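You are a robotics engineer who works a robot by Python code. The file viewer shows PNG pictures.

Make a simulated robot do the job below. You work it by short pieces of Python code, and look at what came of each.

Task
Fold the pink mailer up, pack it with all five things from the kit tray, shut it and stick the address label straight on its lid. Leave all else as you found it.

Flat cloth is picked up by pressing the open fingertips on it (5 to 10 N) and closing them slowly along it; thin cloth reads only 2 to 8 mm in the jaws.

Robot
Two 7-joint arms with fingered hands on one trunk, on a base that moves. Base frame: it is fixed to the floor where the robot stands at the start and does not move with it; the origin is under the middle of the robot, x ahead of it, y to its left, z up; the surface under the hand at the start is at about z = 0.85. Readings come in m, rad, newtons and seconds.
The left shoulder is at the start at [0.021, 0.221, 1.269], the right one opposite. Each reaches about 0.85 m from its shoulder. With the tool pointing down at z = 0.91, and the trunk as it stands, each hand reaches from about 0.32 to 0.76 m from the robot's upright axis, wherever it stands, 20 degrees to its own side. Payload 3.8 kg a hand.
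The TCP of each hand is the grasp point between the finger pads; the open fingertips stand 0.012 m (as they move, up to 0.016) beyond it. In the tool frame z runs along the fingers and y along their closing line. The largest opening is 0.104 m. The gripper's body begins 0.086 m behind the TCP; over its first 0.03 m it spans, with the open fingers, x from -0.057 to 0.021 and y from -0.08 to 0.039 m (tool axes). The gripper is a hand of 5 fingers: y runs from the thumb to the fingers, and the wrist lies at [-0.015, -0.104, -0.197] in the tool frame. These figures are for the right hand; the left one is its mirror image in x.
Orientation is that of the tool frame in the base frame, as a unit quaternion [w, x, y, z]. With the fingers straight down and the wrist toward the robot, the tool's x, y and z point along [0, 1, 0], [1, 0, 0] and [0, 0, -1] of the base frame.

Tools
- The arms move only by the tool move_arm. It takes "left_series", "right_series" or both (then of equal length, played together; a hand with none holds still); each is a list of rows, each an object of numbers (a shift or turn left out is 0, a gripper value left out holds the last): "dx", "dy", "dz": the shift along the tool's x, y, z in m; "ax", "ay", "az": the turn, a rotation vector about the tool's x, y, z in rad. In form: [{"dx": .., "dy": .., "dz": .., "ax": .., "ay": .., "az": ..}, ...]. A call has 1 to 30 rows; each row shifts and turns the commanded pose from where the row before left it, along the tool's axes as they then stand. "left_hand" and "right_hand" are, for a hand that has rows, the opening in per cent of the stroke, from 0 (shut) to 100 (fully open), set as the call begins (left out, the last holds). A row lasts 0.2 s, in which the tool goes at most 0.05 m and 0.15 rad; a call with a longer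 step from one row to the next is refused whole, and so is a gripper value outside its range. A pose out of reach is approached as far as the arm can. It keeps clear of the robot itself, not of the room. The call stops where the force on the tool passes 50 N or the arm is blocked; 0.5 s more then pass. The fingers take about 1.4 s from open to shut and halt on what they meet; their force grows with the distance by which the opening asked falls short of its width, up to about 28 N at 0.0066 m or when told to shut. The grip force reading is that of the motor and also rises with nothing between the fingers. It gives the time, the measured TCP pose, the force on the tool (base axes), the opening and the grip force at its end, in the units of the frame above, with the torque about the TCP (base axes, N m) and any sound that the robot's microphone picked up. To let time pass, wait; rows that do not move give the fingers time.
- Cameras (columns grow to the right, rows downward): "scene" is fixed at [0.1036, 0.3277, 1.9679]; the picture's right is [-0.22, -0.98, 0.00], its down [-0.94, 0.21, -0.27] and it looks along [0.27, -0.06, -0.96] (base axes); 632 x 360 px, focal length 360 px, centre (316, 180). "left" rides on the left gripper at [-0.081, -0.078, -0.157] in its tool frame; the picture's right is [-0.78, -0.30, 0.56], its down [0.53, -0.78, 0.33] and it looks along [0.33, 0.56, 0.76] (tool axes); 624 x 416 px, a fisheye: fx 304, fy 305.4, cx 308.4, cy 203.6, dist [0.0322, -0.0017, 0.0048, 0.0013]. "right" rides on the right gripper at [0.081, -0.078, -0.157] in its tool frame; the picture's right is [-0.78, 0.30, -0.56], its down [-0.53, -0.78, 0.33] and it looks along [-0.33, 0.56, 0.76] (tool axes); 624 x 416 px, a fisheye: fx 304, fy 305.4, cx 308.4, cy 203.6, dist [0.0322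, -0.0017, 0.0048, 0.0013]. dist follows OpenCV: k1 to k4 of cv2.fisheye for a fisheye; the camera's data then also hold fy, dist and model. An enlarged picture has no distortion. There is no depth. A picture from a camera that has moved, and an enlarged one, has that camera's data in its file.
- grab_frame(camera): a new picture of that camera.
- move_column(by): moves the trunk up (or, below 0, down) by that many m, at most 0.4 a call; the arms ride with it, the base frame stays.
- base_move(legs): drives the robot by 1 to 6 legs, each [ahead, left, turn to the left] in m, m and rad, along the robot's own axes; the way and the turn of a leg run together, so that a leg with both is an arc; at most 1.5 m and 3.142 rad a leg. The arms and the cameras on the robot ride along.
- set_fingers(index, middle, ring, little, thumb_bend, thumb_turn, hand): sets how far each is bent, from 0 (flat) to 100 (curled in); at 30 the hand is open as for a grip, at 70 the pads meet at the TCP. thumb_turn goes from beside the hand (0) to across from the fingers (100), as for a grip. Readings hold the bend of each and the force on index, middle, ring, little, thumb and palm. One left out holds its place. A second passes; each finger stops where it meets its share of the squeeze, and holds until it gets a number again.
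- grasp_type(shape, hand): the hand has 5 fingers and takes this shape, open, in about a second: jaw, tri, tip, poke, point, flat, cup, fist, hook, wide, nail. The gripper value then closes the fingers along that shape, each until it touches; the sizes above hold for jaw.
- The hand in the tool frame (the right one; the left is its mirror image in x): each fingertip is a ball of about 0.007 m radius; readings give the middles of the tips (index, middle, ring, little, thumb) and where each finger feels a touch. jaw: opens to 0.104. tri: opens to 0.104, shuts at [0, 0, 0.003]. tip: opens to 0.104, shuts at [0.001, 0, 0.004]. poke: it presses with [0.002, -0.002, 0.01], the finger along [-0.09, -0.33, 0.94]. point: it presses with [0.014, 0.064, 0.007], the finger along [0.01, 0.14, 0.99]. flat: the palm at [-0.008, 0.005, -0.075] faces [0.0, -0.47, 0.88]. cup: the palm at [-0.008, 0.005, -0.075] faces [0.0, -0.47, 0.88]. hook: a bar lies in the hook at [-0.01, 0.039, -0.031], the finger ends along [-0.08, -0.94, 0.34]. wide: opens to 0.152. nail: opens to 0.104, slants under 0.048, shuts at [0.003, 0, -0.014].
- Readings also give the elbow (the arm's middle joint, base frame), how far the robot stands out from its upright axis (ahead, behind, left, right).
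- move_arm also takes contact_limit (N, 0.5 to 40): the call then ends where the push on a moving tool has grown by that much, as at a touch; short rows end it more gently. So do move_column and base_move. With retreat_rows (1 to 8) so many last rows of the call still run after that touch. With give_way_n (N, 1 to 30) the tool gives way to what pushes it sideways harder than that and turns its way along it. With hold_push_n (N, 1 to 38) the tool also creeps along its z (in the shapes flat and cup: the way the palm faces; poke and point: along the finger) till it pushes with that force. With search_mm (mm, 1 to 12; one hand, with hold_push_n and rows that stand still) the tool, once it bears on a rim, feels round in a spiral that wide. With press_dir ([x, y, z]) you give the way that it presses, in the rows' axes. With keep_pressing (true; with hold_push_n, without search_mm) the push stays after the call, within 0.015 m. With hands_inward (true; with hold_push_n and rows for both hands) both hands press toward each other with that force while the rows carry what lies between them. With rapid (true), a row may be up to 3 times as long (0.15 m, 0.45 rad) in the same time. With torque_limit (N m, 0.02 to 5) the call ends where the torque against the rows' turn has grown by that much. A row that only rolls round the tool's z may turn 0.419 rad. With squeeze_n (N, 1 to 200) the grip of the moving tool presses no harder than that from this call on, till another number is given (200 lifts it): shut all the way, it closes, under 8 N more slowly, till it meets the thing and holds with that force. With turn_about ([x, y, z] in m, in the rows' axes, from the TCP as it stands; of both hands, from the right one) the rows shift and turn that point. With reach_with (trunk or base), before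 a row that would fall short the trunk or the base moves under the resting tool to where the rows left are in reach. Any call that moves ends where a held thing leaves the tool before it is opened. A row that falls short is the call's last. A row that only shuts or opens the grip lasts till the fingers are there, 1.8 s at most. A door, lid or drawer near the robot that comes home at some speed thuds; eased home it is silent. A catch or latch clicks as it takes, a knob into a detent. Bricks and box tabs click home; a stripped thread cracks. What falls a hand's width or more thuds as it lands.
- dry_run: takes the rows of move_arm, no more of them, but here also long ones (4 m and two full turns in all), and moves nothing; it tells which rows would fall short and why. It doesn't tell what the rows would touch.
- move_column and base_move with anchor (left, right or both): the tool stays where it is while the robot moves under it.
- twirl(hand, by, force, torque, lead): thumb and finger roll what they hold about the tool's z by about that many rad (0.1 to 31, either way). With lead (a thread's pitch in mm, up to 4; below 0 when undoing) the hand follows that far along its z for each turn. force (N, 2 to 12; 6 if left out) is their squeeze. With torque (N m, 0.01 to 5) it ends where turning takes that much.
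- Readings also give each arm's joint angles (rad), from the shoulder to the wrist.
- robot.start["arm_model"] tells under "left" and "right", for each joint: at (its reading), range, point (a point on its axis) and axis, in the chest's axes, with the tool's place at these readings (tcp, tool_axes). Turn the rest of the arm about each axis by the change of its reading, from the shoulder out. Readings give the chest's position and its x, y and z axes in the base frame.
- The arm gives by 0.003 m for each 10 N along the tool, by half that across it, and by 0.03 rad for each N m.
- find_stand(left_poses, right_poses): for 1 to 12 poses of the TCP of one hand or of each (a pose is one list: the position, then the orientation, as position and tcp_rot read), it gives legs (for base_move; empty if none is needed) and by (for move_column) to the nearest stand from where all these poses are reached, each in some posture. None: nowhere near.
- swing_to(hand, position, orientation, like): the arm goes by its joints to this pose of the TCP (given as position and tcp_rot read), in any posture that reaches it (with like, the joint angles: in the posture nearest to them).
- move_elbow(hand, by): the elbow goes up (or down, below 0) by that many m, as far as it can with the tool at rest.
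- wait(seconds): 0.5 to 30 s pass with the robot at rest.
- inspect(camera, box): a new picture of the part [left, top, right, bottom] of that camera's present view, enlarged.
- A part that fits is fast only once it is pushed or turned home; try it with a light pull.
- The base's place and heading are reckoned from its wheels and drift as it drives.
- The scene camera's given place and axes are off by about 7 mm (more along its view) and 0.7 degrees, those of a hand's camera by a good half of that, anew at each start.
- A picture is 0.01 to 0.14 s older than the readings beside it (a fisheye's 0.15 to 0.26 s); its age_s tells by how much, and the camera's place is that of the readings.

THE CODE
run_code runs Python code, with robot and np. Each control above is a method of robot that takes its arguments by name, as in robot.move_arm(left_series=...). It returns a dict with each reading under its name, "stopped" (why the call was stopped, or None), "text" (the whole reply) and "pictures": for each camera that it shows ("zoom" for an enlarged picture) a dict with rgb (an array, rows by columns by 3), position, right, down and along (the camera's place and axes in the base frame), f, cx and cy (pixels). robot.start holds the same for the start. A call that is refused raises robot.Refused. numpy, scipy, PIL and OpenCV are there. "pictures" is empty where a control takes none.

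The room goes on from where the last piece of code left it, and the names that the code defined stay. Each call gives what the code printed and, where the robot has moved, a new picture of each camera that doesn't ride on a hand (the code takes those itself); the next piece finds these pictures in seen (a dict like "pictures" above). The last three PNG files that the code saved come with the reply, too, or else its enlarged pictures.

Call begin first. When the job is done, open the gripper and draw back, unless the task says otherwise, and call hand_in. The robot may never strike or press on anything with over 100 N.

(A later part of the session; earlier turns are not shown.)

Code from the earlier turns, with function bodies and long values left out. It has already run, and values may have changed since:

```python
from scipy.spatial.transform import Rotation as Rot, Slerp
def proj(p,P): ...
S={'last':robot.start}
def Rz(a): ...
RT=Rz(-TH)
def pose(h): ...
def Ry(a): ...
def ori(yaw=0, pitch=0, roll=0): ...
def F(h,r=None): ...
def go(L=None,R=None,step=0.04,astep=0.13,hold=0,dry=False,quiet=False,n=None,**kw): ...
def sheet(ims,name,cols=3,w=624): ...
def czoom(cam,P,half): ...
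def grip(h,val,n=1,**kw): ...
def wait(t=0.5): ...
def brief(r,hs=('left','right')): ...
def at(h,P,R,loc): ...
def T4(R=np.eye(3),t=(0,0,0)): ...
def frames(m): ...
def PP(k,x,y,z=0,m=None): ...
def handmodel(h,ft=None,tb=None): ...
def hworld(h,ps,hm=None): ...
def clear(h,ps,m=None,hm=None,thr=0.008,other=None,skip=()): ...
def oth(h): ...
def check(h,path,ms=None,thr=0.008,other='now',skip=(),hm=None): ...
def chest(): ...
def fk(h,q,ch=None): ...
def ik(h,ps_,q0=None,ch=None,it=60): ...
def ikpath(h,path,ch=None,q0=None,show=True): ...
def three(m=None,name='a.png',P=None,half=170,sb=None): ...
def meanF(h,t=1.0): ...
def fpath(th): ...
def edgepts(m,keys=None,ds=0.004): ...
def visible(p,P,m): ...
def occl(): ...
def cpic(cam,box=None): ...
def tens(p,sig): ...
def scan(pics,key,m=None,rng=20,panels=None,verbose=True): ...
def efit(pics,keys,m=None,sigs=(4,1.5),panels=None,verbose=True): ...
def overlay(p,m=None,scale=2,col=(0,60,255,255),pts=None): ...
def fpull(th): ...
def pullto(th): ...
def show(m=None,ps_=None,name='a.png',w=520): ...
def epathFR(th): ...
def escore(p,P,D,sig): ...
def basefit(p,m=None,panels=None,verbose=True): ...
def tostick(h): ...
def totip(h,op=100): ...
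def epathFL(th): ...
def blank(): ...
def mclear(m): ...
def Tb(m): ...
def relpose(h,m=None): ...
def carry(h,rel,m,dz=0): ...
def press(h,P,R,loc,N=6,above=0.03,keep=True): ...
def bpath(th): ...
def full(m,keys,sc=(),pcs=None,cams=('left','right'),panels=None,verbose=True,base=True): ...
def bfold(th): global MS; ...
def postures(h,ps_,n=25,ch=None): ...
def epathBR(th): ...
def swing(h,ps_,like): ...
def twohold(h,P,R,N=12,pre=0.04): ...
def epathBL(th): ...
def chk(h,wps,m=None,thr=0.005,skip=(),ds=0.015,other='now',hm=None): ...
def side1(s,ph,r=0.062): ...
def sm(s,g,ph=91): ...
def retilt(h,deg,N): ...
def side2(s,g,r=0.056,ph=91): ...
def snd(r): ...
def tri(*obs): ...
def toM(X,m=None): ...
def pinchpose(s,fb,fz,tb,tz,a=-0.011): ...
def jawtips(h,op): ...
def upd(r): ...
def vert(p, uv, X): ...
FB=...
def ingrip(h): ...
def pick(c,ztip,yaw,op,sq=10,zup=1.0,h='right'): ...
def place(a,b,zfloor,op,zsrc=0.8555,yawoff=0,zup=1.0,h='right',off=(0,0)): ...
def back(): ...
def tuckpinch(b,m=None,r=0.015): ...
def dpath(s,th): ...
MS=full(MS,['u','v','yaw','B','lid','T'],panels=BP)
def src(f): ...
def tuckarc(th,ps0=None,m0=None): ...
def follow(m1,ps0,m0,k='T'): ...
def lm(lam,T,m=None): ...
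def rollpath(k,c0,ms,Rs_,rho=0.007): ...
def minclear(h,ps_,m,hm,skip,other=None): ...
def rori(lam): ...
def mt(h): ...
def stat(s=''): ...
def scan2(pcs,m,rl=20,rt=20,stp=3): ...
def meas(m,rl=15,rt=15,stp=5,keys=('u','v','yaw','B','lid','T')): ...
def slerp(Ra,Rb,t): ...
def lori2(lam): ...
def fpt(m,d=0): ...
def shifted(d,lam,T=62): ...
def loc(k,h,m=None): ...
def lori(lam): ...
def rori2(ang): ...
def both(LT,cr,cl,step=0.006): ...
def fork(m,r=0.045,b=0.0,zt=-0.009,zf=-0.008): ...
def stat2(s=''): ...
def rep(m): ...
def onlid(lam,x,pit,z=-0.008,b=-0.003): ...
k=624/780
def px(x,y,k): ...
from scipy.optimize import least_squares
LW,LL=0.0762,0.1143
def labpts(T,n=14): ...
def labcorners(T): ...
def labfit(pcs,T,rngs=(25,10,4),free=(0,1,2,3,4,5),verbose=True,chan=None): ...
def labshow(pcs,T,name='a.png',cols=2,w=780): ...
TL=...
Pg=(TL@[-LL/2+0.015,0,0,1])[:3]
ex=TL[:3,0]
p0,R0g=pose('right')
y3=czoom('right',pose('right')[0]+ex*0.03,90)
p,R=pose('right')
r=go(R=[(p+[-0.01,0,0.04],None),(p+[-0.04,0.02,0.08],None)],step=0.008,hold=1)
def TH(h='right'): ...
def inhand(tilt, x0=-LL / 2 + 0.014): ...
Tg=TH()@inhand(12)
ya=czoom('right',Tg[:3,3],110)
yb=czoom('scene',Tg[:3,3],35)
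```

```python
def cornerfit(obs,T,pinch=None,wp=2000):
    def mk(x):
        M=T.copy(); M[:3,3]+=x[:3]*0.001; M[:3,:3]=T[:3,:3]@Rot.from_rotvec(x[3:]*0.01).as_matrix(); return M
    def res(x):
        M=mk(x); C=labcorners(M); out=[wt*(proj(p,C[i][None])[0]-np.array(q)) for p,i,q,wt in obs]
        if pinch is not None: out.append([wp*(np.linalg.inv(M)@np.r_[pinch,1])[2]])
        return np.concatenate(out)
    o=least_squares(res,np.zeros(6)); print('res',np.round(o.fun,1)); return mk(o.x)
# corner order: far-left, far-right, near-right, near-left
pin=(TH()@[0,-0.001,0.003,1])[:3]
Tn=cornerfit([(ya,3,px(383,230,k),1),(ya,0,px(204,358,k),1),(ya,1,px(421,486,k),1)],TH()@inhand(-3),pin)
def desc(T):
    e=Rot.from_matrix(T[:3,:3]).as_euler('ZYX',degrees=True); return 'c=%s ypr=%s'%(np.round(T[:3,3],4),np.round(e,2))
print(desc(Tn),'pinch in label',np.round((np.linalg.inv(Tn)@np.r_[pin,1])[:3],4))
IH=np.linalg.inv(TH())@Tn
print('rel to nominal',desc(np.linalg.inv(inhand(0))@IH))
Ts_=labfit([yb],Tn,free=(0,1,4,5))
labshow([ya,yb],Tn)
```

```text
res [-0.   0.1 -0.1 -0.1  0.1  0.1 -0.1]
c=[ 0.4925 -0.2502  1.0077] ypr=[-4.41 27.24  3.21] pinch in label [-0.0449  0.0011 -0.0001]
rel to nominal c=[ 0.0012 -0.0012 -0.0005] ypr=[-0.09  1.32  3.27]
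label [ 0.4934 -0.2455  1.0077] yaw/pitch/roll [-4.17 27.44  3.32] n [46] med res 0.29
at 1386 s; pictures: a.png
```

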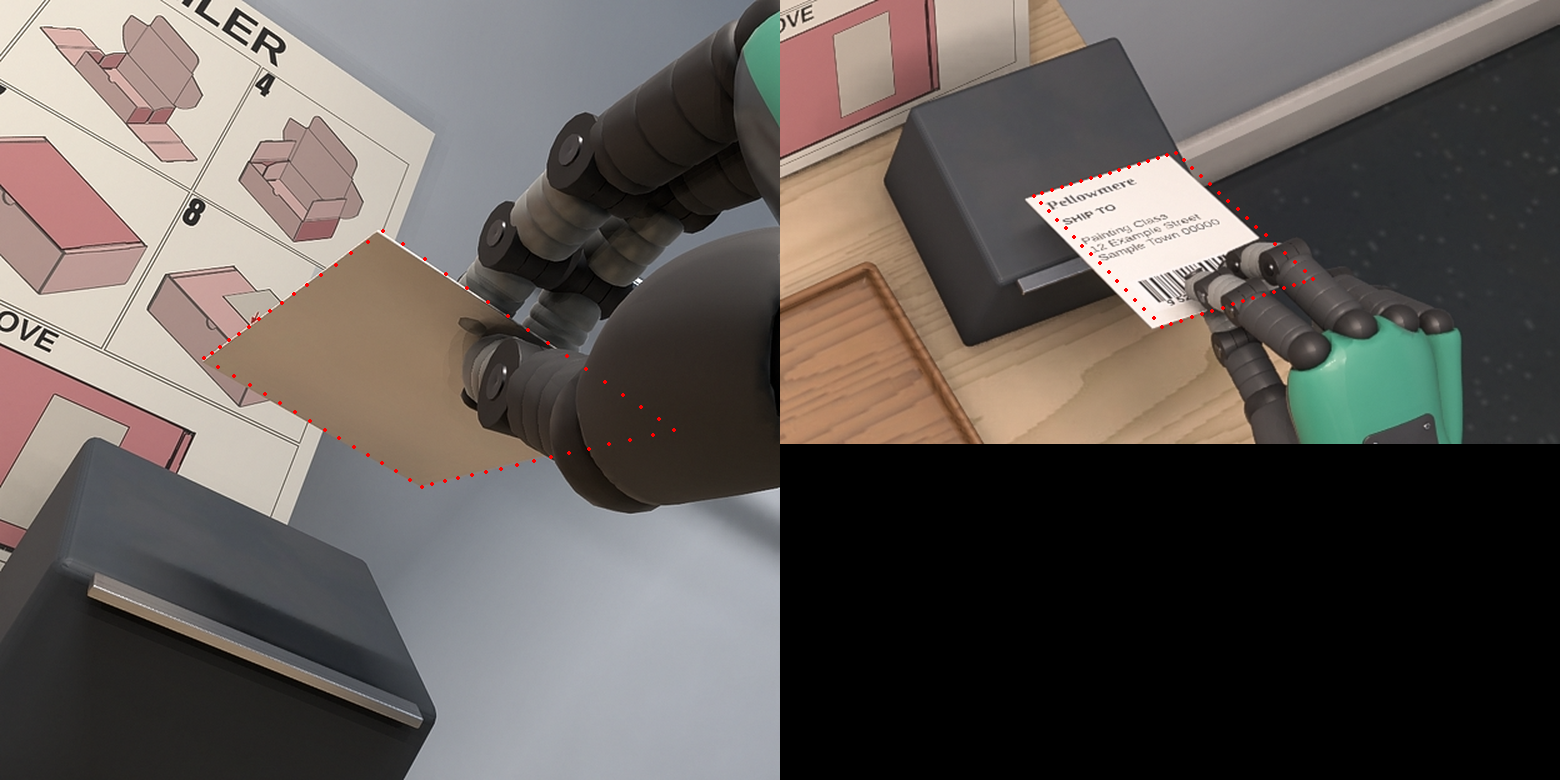

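```python
go(L=(np.array([0.43,0.25,1.12]),ori(-50,10)),quiet=True)
r=upd(robot.base_move(legs=[[0.0,0.36,0]])); brief(r)
print(RT@np.array(r['chest position']))
r=grip('left',40,n=2)
w=(np.array([0.40,0.50,1.04]),ori(-70,0)); chk('left',[w]); t=go(L=w,dry=True)
if 'short' not in t: go(L=w,quiet=True)
pcs=[cpic('scene',FB),cpic('left')]; S['pcs']=pcs
ms_=efit(pcs[:1],['u','v','yaw'],MS,sigs=(4,1.5)); ml_=efit(pcs[1:],['u','v','yaw'],MS,sigs=(6,3,1.5))
sheet([overlay(pcs[0],ms_,1.25),overlay(pcs[1],ml_,1.25)],'a.png',cols=2,w=780)
```

```text
t=1390.6  L p=[0.4337 0.6058 1.1203] F=[1.  0.2 0.3] gap=0.0154 ff=[0.1, 0.1, 0.0, 0.0, 0.1, 0.1] | R p=[0.448  0.1073 1.0307] F=[ 0.5 -0.   0.8] gap=0.0001 ff=[2.1, 2.9, 0.1, 0.1, 5.0, 0.1] |  {'right_touch': [[0.0088, 0.0002, 0.0024], [-0.0082, -0.001, 0.0024], None, None, [-0.0007, 0.0001, 0.0021]]}
[-0.112   0.3685  1.2406]
chk left clear
DRY every row is in reach
efit {'u': 0.377, 'v': 0.3924, 'yaw': 19.9} score 271/586
efit {'u': 0.3779, 'v': 0.3904, 'yaw': 19.2} score 227/477
at 1394 s; pictures: scene, a.png
```

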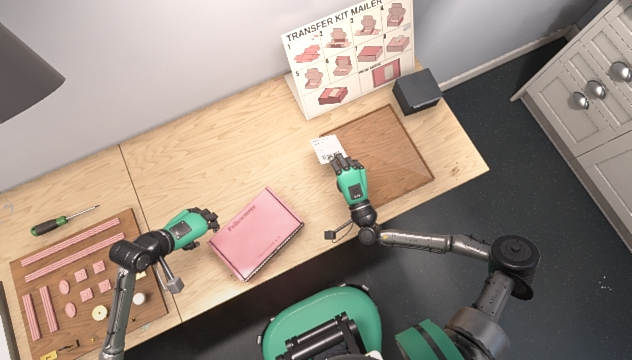

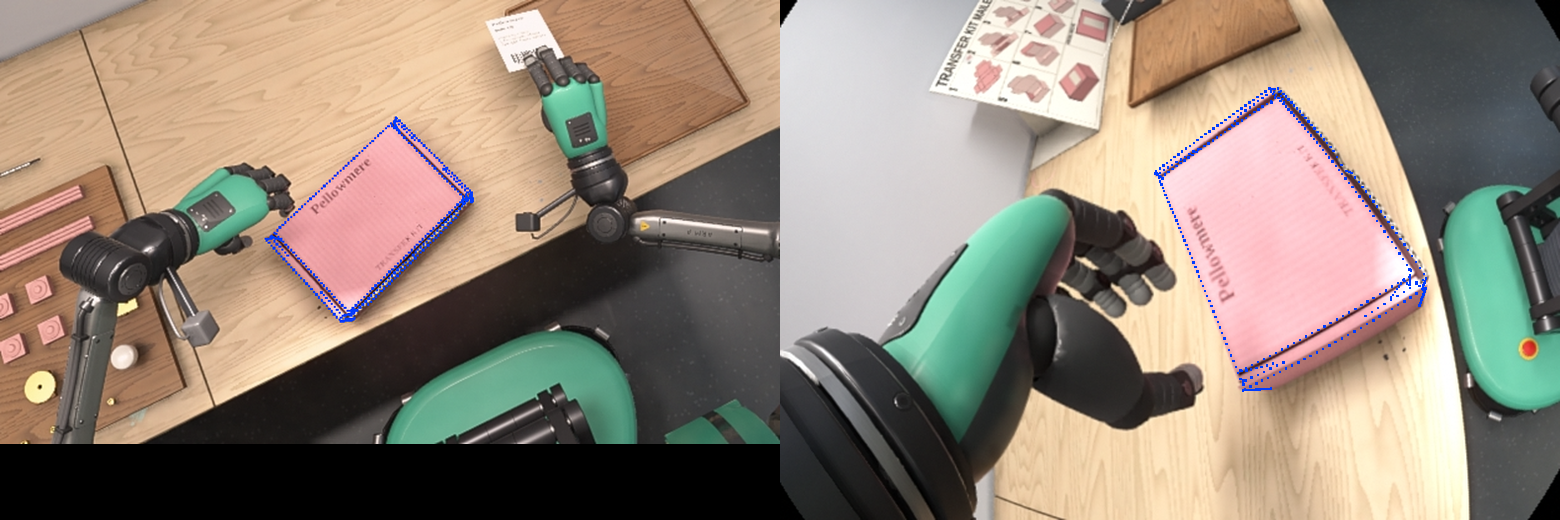

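```python
MS.update(ml_)
hmR=handmodel('right'); hmL=handmodel('left')
def labtarget(tilt,dz=0,m=None,b=-0.019,a=0.0):
    m=m or MS; Ld=frames(m)['lid']; x_far=toM(PP('lid',0,0,0,m))[0]-(a+LL/2)
    far=(Ld@[x_far,b,-0.0013,1])[:3]+[0,0,dz]
    R=Rz(m['yaw'])@Ry(tilt); return T4(R,far-R@[LL/2,0,0])
def handfor(T): M=T@np.linalg.inv(IH); return (M[:3,3],M[:3,:3])
print(np.round(toM(labtarget(0)[:3,3]),4))
H1=handfor(labtarget(27,0.05)); H2=handfor(labtarget(27,0.012))
w=[(np.array([0.40,0.25,1.04]),slerp(pose('right')[1],H1[1],0.6)),H1,H2]
wl=(np.array([0.43,0.53,1.03]),ori(-72,0))
ok=chk('left',[wl]) and chk('right',w,other=hworld('left',wl,hmL)); t=go(R=w,dry=True)
if ok and 'short' not in t:
    go(L=wl,quiet=True); go(R=w[:2],step=0.02,astep=0.08,quiet=True); go(R=w[2],step=0.008,hold=2)
    Tg=TH()@IH; print(desc(Tg),'target',desc(labtarget(27,0.012)))
    Y=[czoom('right',Tg[:3,3],110),czoom('left',Tg[:3,3],130),czoom('scene',Tg[:3,3],45)]
    labshow(Y,Tg)
```

```text
[-0.     -0.019   0.0759]
chk left clear
chk right clear
DRY every row is in reach
t=1399.8  R p=[0.3517 0.3595 0.9893] F=[0.3 0.5 0. ] gap=0.0009 ff=[2.0, 2.5, 0.0, 0.0, 4.5, 0.0] |  {'left_mean force': [0.0, -0.13, 0.1], 'right_mean force': [0.09, -0.11, 0.01], 'right_touch': [[0.0084, 0.0003, 0.003], [-0.0085, -0.0005, 0.0029], None, None, [-0.0008, -0.0005, 0.0028]]}
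    right err mm [ 2.  -2.2  0.9] deg 0.2
c=[0.3919 0.3724 0.9668] ypr=[19.44 27.04  0.11] target c=[0.39   0.3745 0.9659] ypr=[19.23 27.    0.  ]
at 1400 s; pictures: scene, a.png
```

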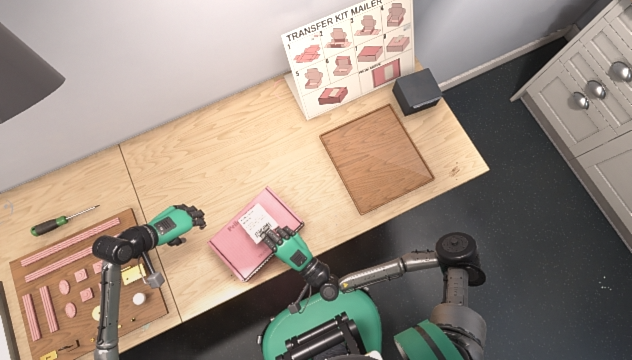

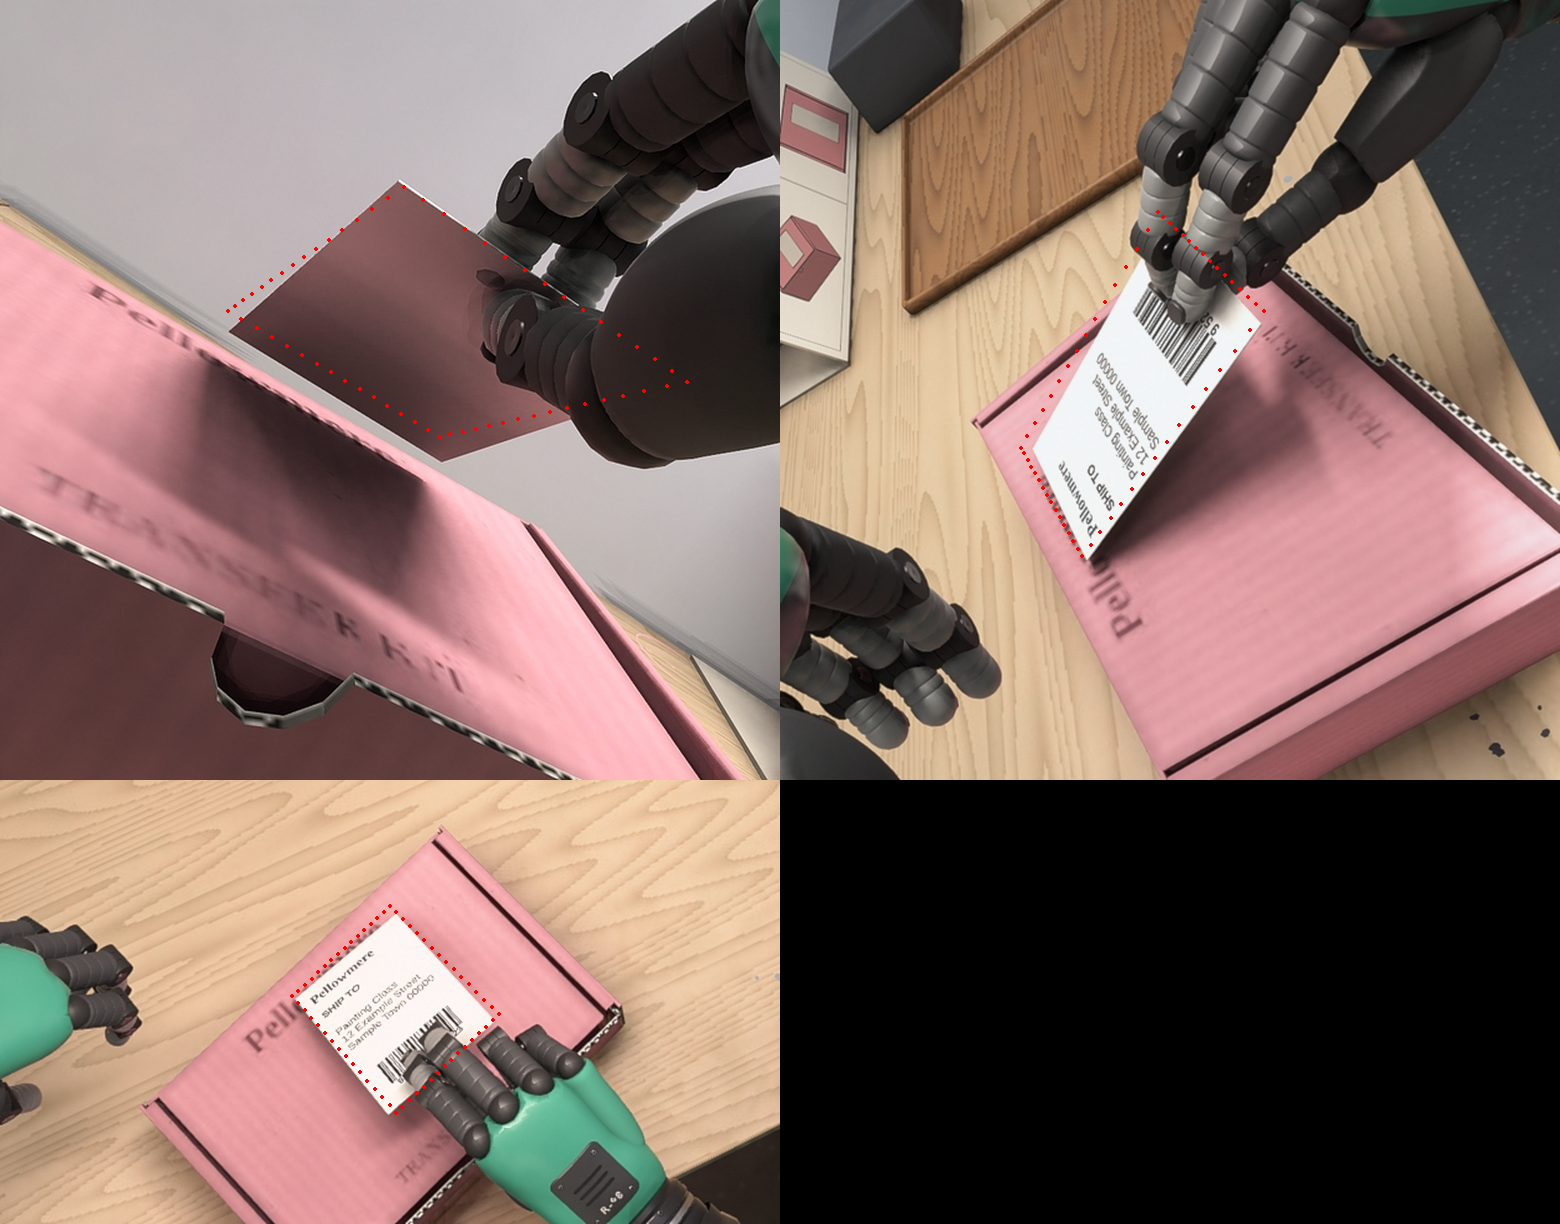

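```python
pin=(TH()@[0,-0.0005,0.003,1])[:3]
Tr=cornerfit([(Y[0],3,px(400,180,k),1),(Y[0],0,px(229,331,k),1),(Y[0],1,px(442,462,k),1)],Tg,pin); print('right',desc(Tr))
Tl_=labfit([Y[1]],Tr,rngs=(14,6,3),free=(0,1,2,3,5),chan=1)
Ts_=labfit([Y[2]],Tr,rngs=(10,5,3),free=(0,1,5),chan=1)
Tls=labfit([Y[1],Y[2]],Tl_,rngs=(8,4,3),chan=1)
mL=efit([Y[1]],['u','v','yaw'],MS,sigs=(6,3,1.5)); mS=efit([Y[2]],['u','v','yaw'],MS,sigs=(4,2,1.5))
mA=efit(Y[1:]+[cpic('right')],['u','v','yaw','B','lid'],MS,sigs=(3,1.5))
for nm,T,m in (('right',Tr,MS),('left',Tl_,mL),('scene',Ts_,mS)):
    C=labcorners(T); Bi=np.linalg.inv(frames(m)['base']); print(nm,np.round((Bi@np.c_[C,np.ones(4)].T).T[:,:3]*1000,1).tolist())
sheet([overlay(Y[1],mL,1.25,pts=labcorners(Tl_)),overlay(Y[2],mS,1.25,pts=labcorners(Ts_))],'a.png',cols=2,w=780)
```

```text
res [ 0.  -0.   0.1  0.1 -0.1 -0.1  0.1]
right c=[0.3924 0.3708 0.9644] ypr=[16.88 30.17  0.96]
label [0.391  0.3742 0.9637] yaw/pitch/roll [16.94 30.17  0.83] n [47] med res 0.09
label [0.39   0.374  0.9644] yaw/pitch/roll [17.39 30.16  1.22] n [53] med res 0.14
label [0.3904 0.3741 0.9642] yaw/pitch/roll [17.3  29.85  1.07] n [47, 53] med res 0.19
efit {'u': 0.3767, 'v': 0.3939, 'yaw': 19.8} score 103/312
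efit {'u': 0.3779, 'v': 0.3926, 'yaw': 19.6} score 138/363
efit {'u': 0.3778, 'v': 0.3917, 'yaw': 19.6, 'B': 90.6, 'lid': 87.8} score 400/1084
right [[58.4, 12.8, 84.2], [54.7, -63.3, 83.1], [-44.0, -59.2, 140.6], [-40.3, 16.9, 141.7]]
left [[58.4, 12.1, 83.5], [54.0, -64.0, 82.5], [-44.7, -58.9, 140.0], [-40.3, 17.1, 140.9]]
scene [[56.4, 14.6, 84.4], [52.7, -61.5, 83.0], [-46.1, -57.7, 140.4], [-42.4, 18.4, 141.8]]
at 1400 s; pictures: a.png
```

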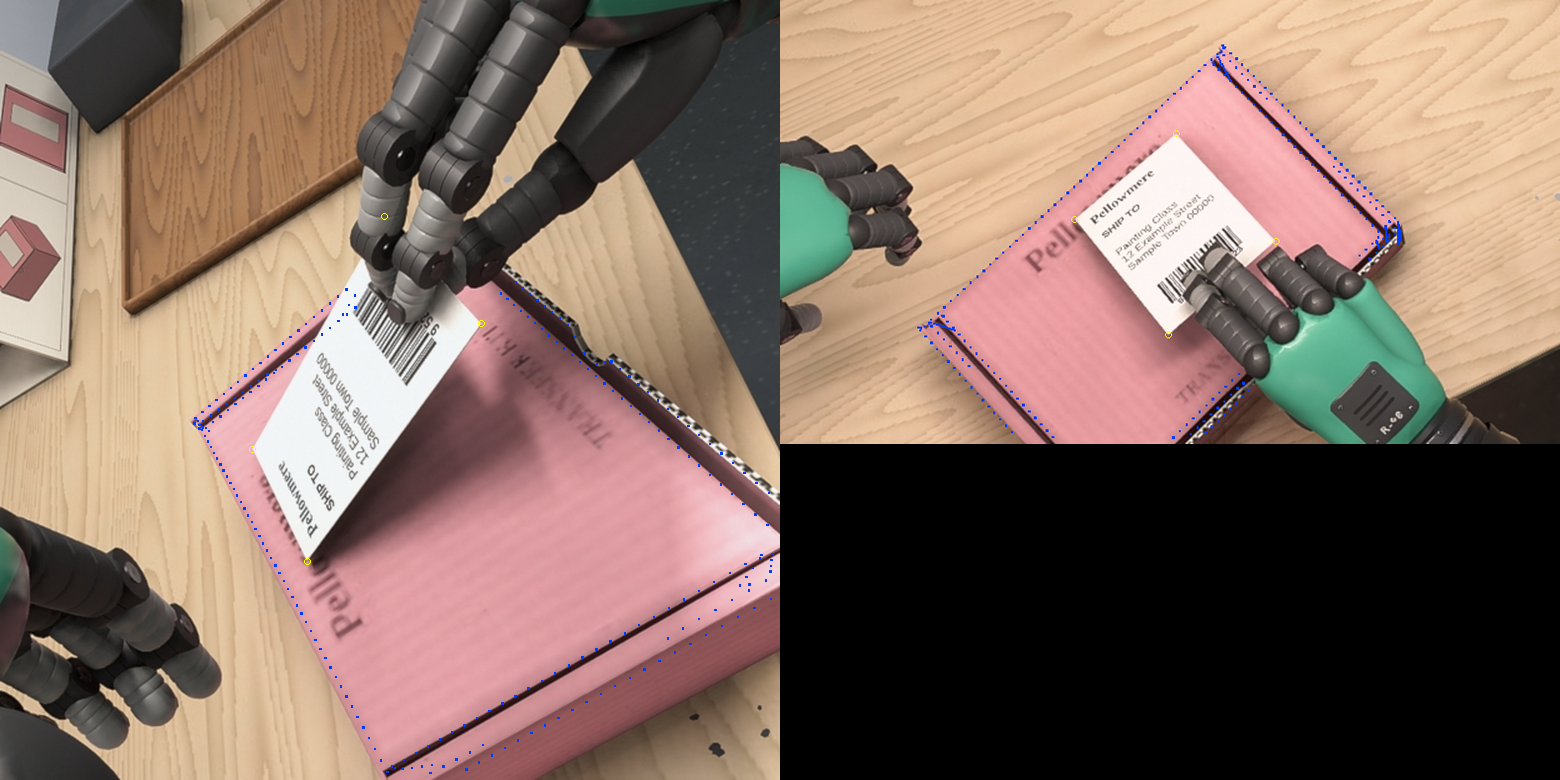

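```python
MS.update(u=0.3778,v=0.3922,yaw=19.6,B=91.5,lid=89.8)
IH=np.linalg.inv(TH())@Tls
go(R=handfor(labtarget(30,0.004)),step=0.003,astep=0.02,hold=2)
def labmeas(Tg,show_=True):
    Y=[czoom('left',Tg[:3,3],130),czoom('scene',Tg[:3,3],45)]; S['Y']=Y
    T=labfit(Y,Tg,rngs=(14,6,3),chan=1)
    m=efit(Y,['u','v','yaw'],MS,sigs=(3,1.5))
    C=labcorners(T); Bi=np.linalg.inv(frames(m)['base']); print('corners a,b,z',np.round((Bi@np.c_[C,np.ones(4)].T).T[:,:3]*1000,1).tolist())
    d=C[0]-C[1]; e=C[0]+C[1]-C[2]-C[3]
    print('far-edge yaw err %.2f'%(np.degrees(np.arctan2(d[1],d[0]))-90-m['yaw']),'long-axis yaw err %.2f'%(np.degrees(np.arctan2(e[1],e[0]))-m['yaw']))
    if show_: labshow(Y+[czoom('right',Tg[:3,3],110)],T)
    return T,m
Tm,m=labmeas(TH()@IH)
```

```text
t=1400.9  R p=[0.3524 0.3613 0.9855] F=[-0.1 -0.7  0.7] gap=0.0009 ff=[2.0, 2.5, 0.0, 0.1, 4.5, 0.1] |  {'left_mean force': [-0.27, -0.11, -0.38], 'right_mean force': [-0.28, 0.02, -0.14], 'right_touch': [[0.0077, 0.0001, 0.0029], [-0.0092, -0.0017, 0.0025], None, None, [-0.0009, -0.0003, 0.0035]]}
label [0.3916 0.377  0.9605] yaw/pitch/roll [19.17 30.06  0.08] n [48, 53] med res 0.22
efit {'u': 0.3774, 'v': 0.3925, 'yaw': 20.0} score 239/692
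corners a,b,z [[58.1, 17.9, 79.9], [56.9, -58.3, 79.8], [-42.0, -56.8, 137.1], [-40.8, 19.4, 137.2]]
far-edge yaw err -0.92 long-axis yaw err -0.88
at 1401 s; pictures: scene, a.png
```

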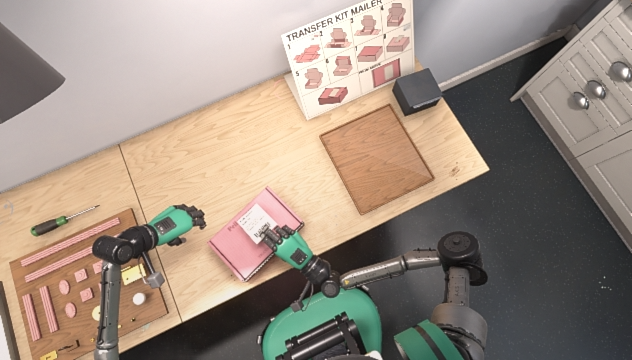

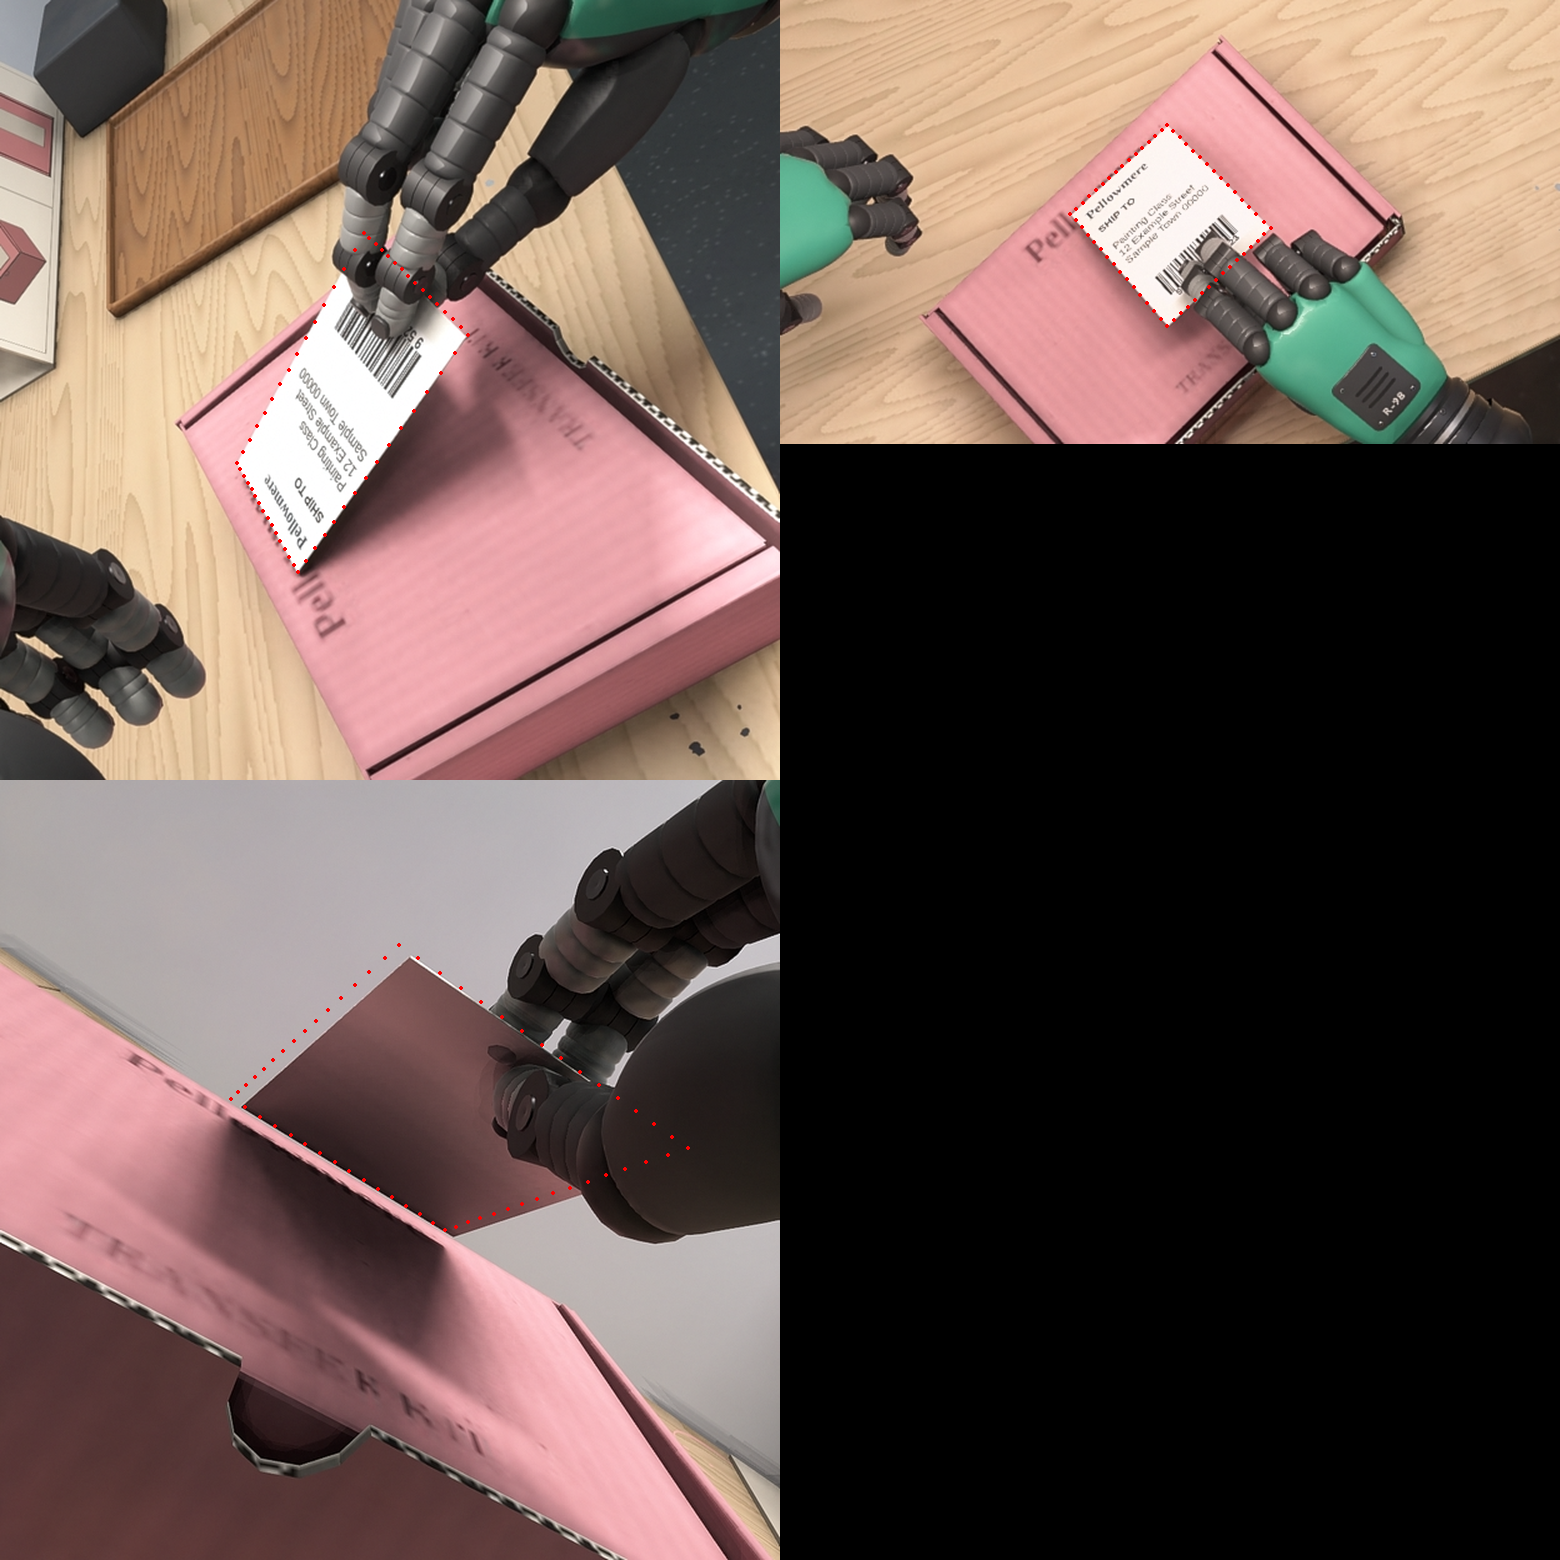

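```python
MS.update(u=0.3776,v=0.3924,yaw=19.8)
IH=np.linalg.inv(TH())@Tm
pinL=(np.linalg.inv(IH)@[0,-0.0005,0.003,1])[:3]; print('pinch in label',pinL)
Hh=handfor(labtarget(30,0.0)); Rh=Hh[1]
def lower(tilt): return at('right',(labtarget(tilt)@np.r_[pinL,1])[:3],Rh,[0,-0.0005,0.003])
hmR=handmodel('right')
for tl in (24,20,18,16,14): print(tl,clear('right',lower(tl),MS,hmR,0.012))
go(R=handfor(labtarget(30,0.003)),step=0.002,astep=0.01,quiet=True)
go(R=[lower(30),lower(27),lower(24)],step=0.002,astep=0.01,hold=2)
Tm,m=labmeas(labtarget(24))
```

```text
pinch in label [-0.046  -0.0019  0.0002]
24 {}
20 {}
18 {}
16 {'F:T2': 10, 'lid:T2': 11}
14 {'F:T2': 7, 'F:T3': 11, 'lid:T2': 8, 'lid:T3': 10, 'T:T2': 9, 'T:T3': 11}
t=1403.9  R p=[0.3459 0.3591 0.971 ] F=[ 0.7 -0.4  0.5] gap=0.0001 ff=[2.4, 2.3, 0.0, 0.0, 4.5, 0.1] |  {'left_mean force': [0.27, 0.42, -0.14], 'right_mean force': [0.36, 0.07, 0.44], 'right_touch': [[0.0091, -0.0003, 0.0035], [-0.0091, -0.0007, 0.0048], None, None, [-0.0012, -0.0006, 0.0021]]}
label [0.3871 0.3765 0.9512] yaw/pitch/roll [20.46 22.71 -1.36] n [49, 53] med res 0.19
efit {'u': 0.3773, 'v': 0.3927, 'yaw': 20.0} score 256/723
corners a,b,z [[55.8, 19.9, 76.3], [57.0, -56.2, 78.0], [-48.4, -57.0, 122.1], [-49.7, 19.2, 120.4]]
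far-edge yaw err 0.95 long-axis yaw err 0.43
at 1404 s; pictures: scene, a.png
```

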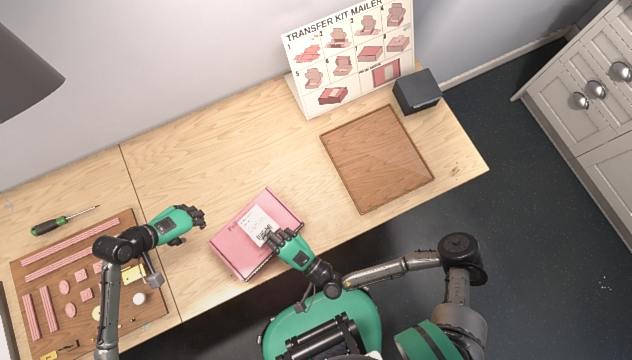

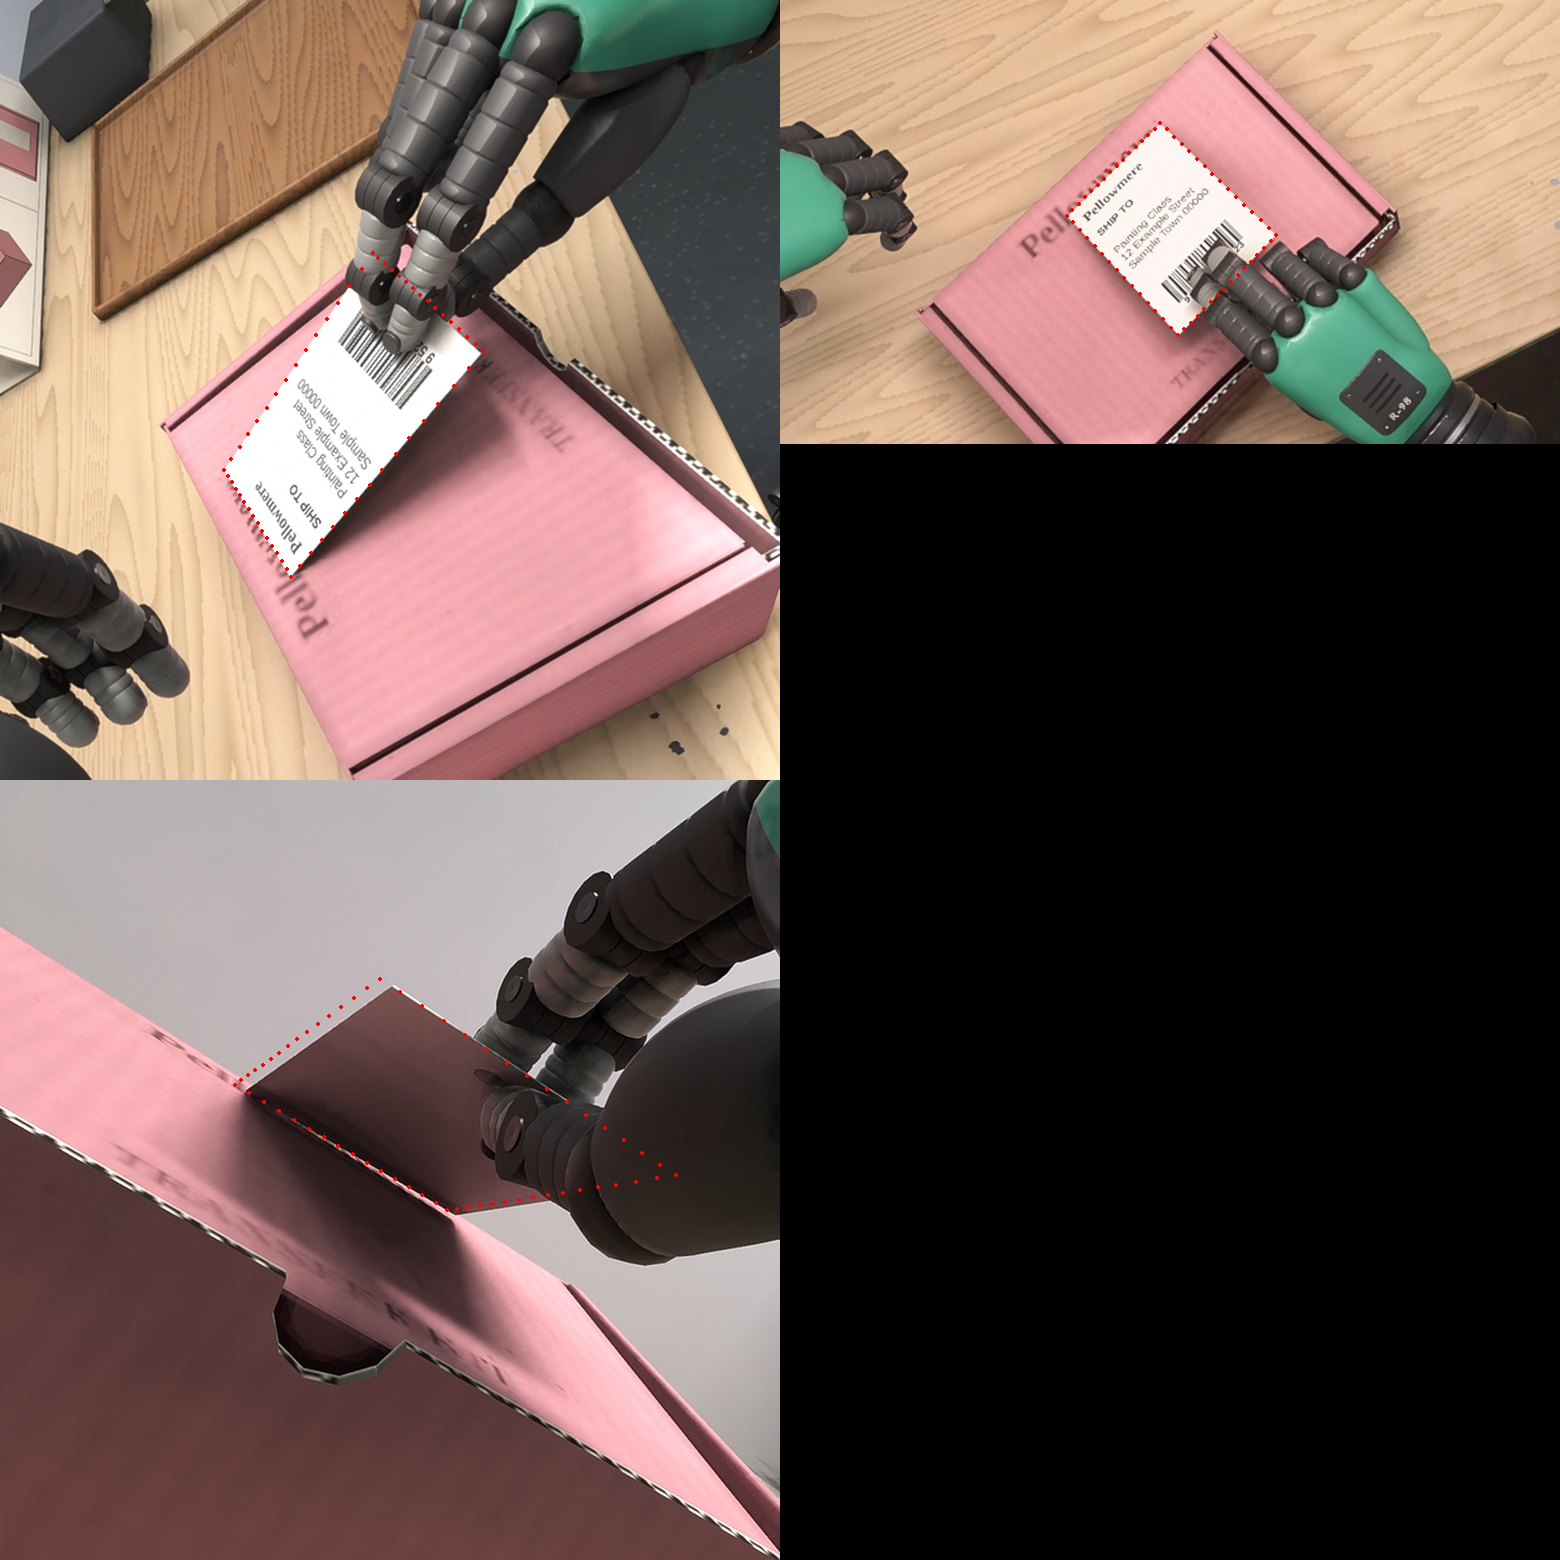

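```python
ax_a=Rz(MS['yaw'])@[1,0,0]; ax_b=Rz(MS['yaw'])@[0,1,0]
def lower2(tilt,dp,dr=1.0,dy=-0.4):
    R=Rz(dy)@Rot.from_rotvec(ax_a*np.radians(dr)).as_matrix()@Rot.from_rotvec(-ax_b*np.radians(dp)).as_matrix()@Rh
    return at('right',(labtarget(tilt,a=0.001)@np.r_[pinL,1])[:3],R,[0,-0.0005,0.003])
w=[lower2(21,2),lower2(18,4),lower2(16,5)]
for ps_ in w: print(clear('right',ps_,MS,hmR,0.012))
t=go(R=w,dry=True)
if 'short' not in t:
    go(R=w,step=0.002,astep=0.015,hold=2)
    Tm,m=labmeas(labtarget(15.5))
    r=grip('left',30,n=2); FTL_=np.array(r['left_fingertips']); print(FTL_); hmL=handmodel('left')
```

```text
{}
{'F:T2': 11}
{'F:T2': 7, 'lid:T2': 9, 'lid:T3': 11, 'T:T2': 9}
DRY every row is in reach
t=1406.0  R p=[0.3447 0.3591 0.9598] F=[ 0.5 -0.1 -0.5] gap=0.0001 ff=[2.5, 2.3, 0.0, 0.0, 4.6, 0.0] |  {'left_mean force': [-0.25, 0.51, -0.23], 'right_mean force': [0.11, 0.04, -0.01], 'right_touch': [[0.0085, 0.0008, 0.0042], [-0.0093, -0.0007, 0.004], None, None, [-0.0011, -0.0006, 0.0018]]}
label [0.3867 0.3772 0.9438] yaw/pitch/roll [20.25 16.09 -0.65] n [46, 52] med res 0.23
efit {'u': 0.3773, 'v': 0.3927, 'yaw': 20.0} score 268/751
corners a,b,z [[58.2, 20.5, 75.6], [58.7, -55.7, 76.4], [-51.1, -56.0, 108.1], [-51.6, 20.1, 107.3]]
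far-edge yaw err 0.39 long-axis yaw err 0.21
[[-0.0057  0.0208  0.0041]
 [ 0.0107  0.0217  0.0037]
 [ 0.0283  0.0228  0.0011]
 [ 0.0427  0.0255 -0.0113]
 [-0.0003 -0.02    0.0026]]
at 1407 s; pictures: scene, a.png
```

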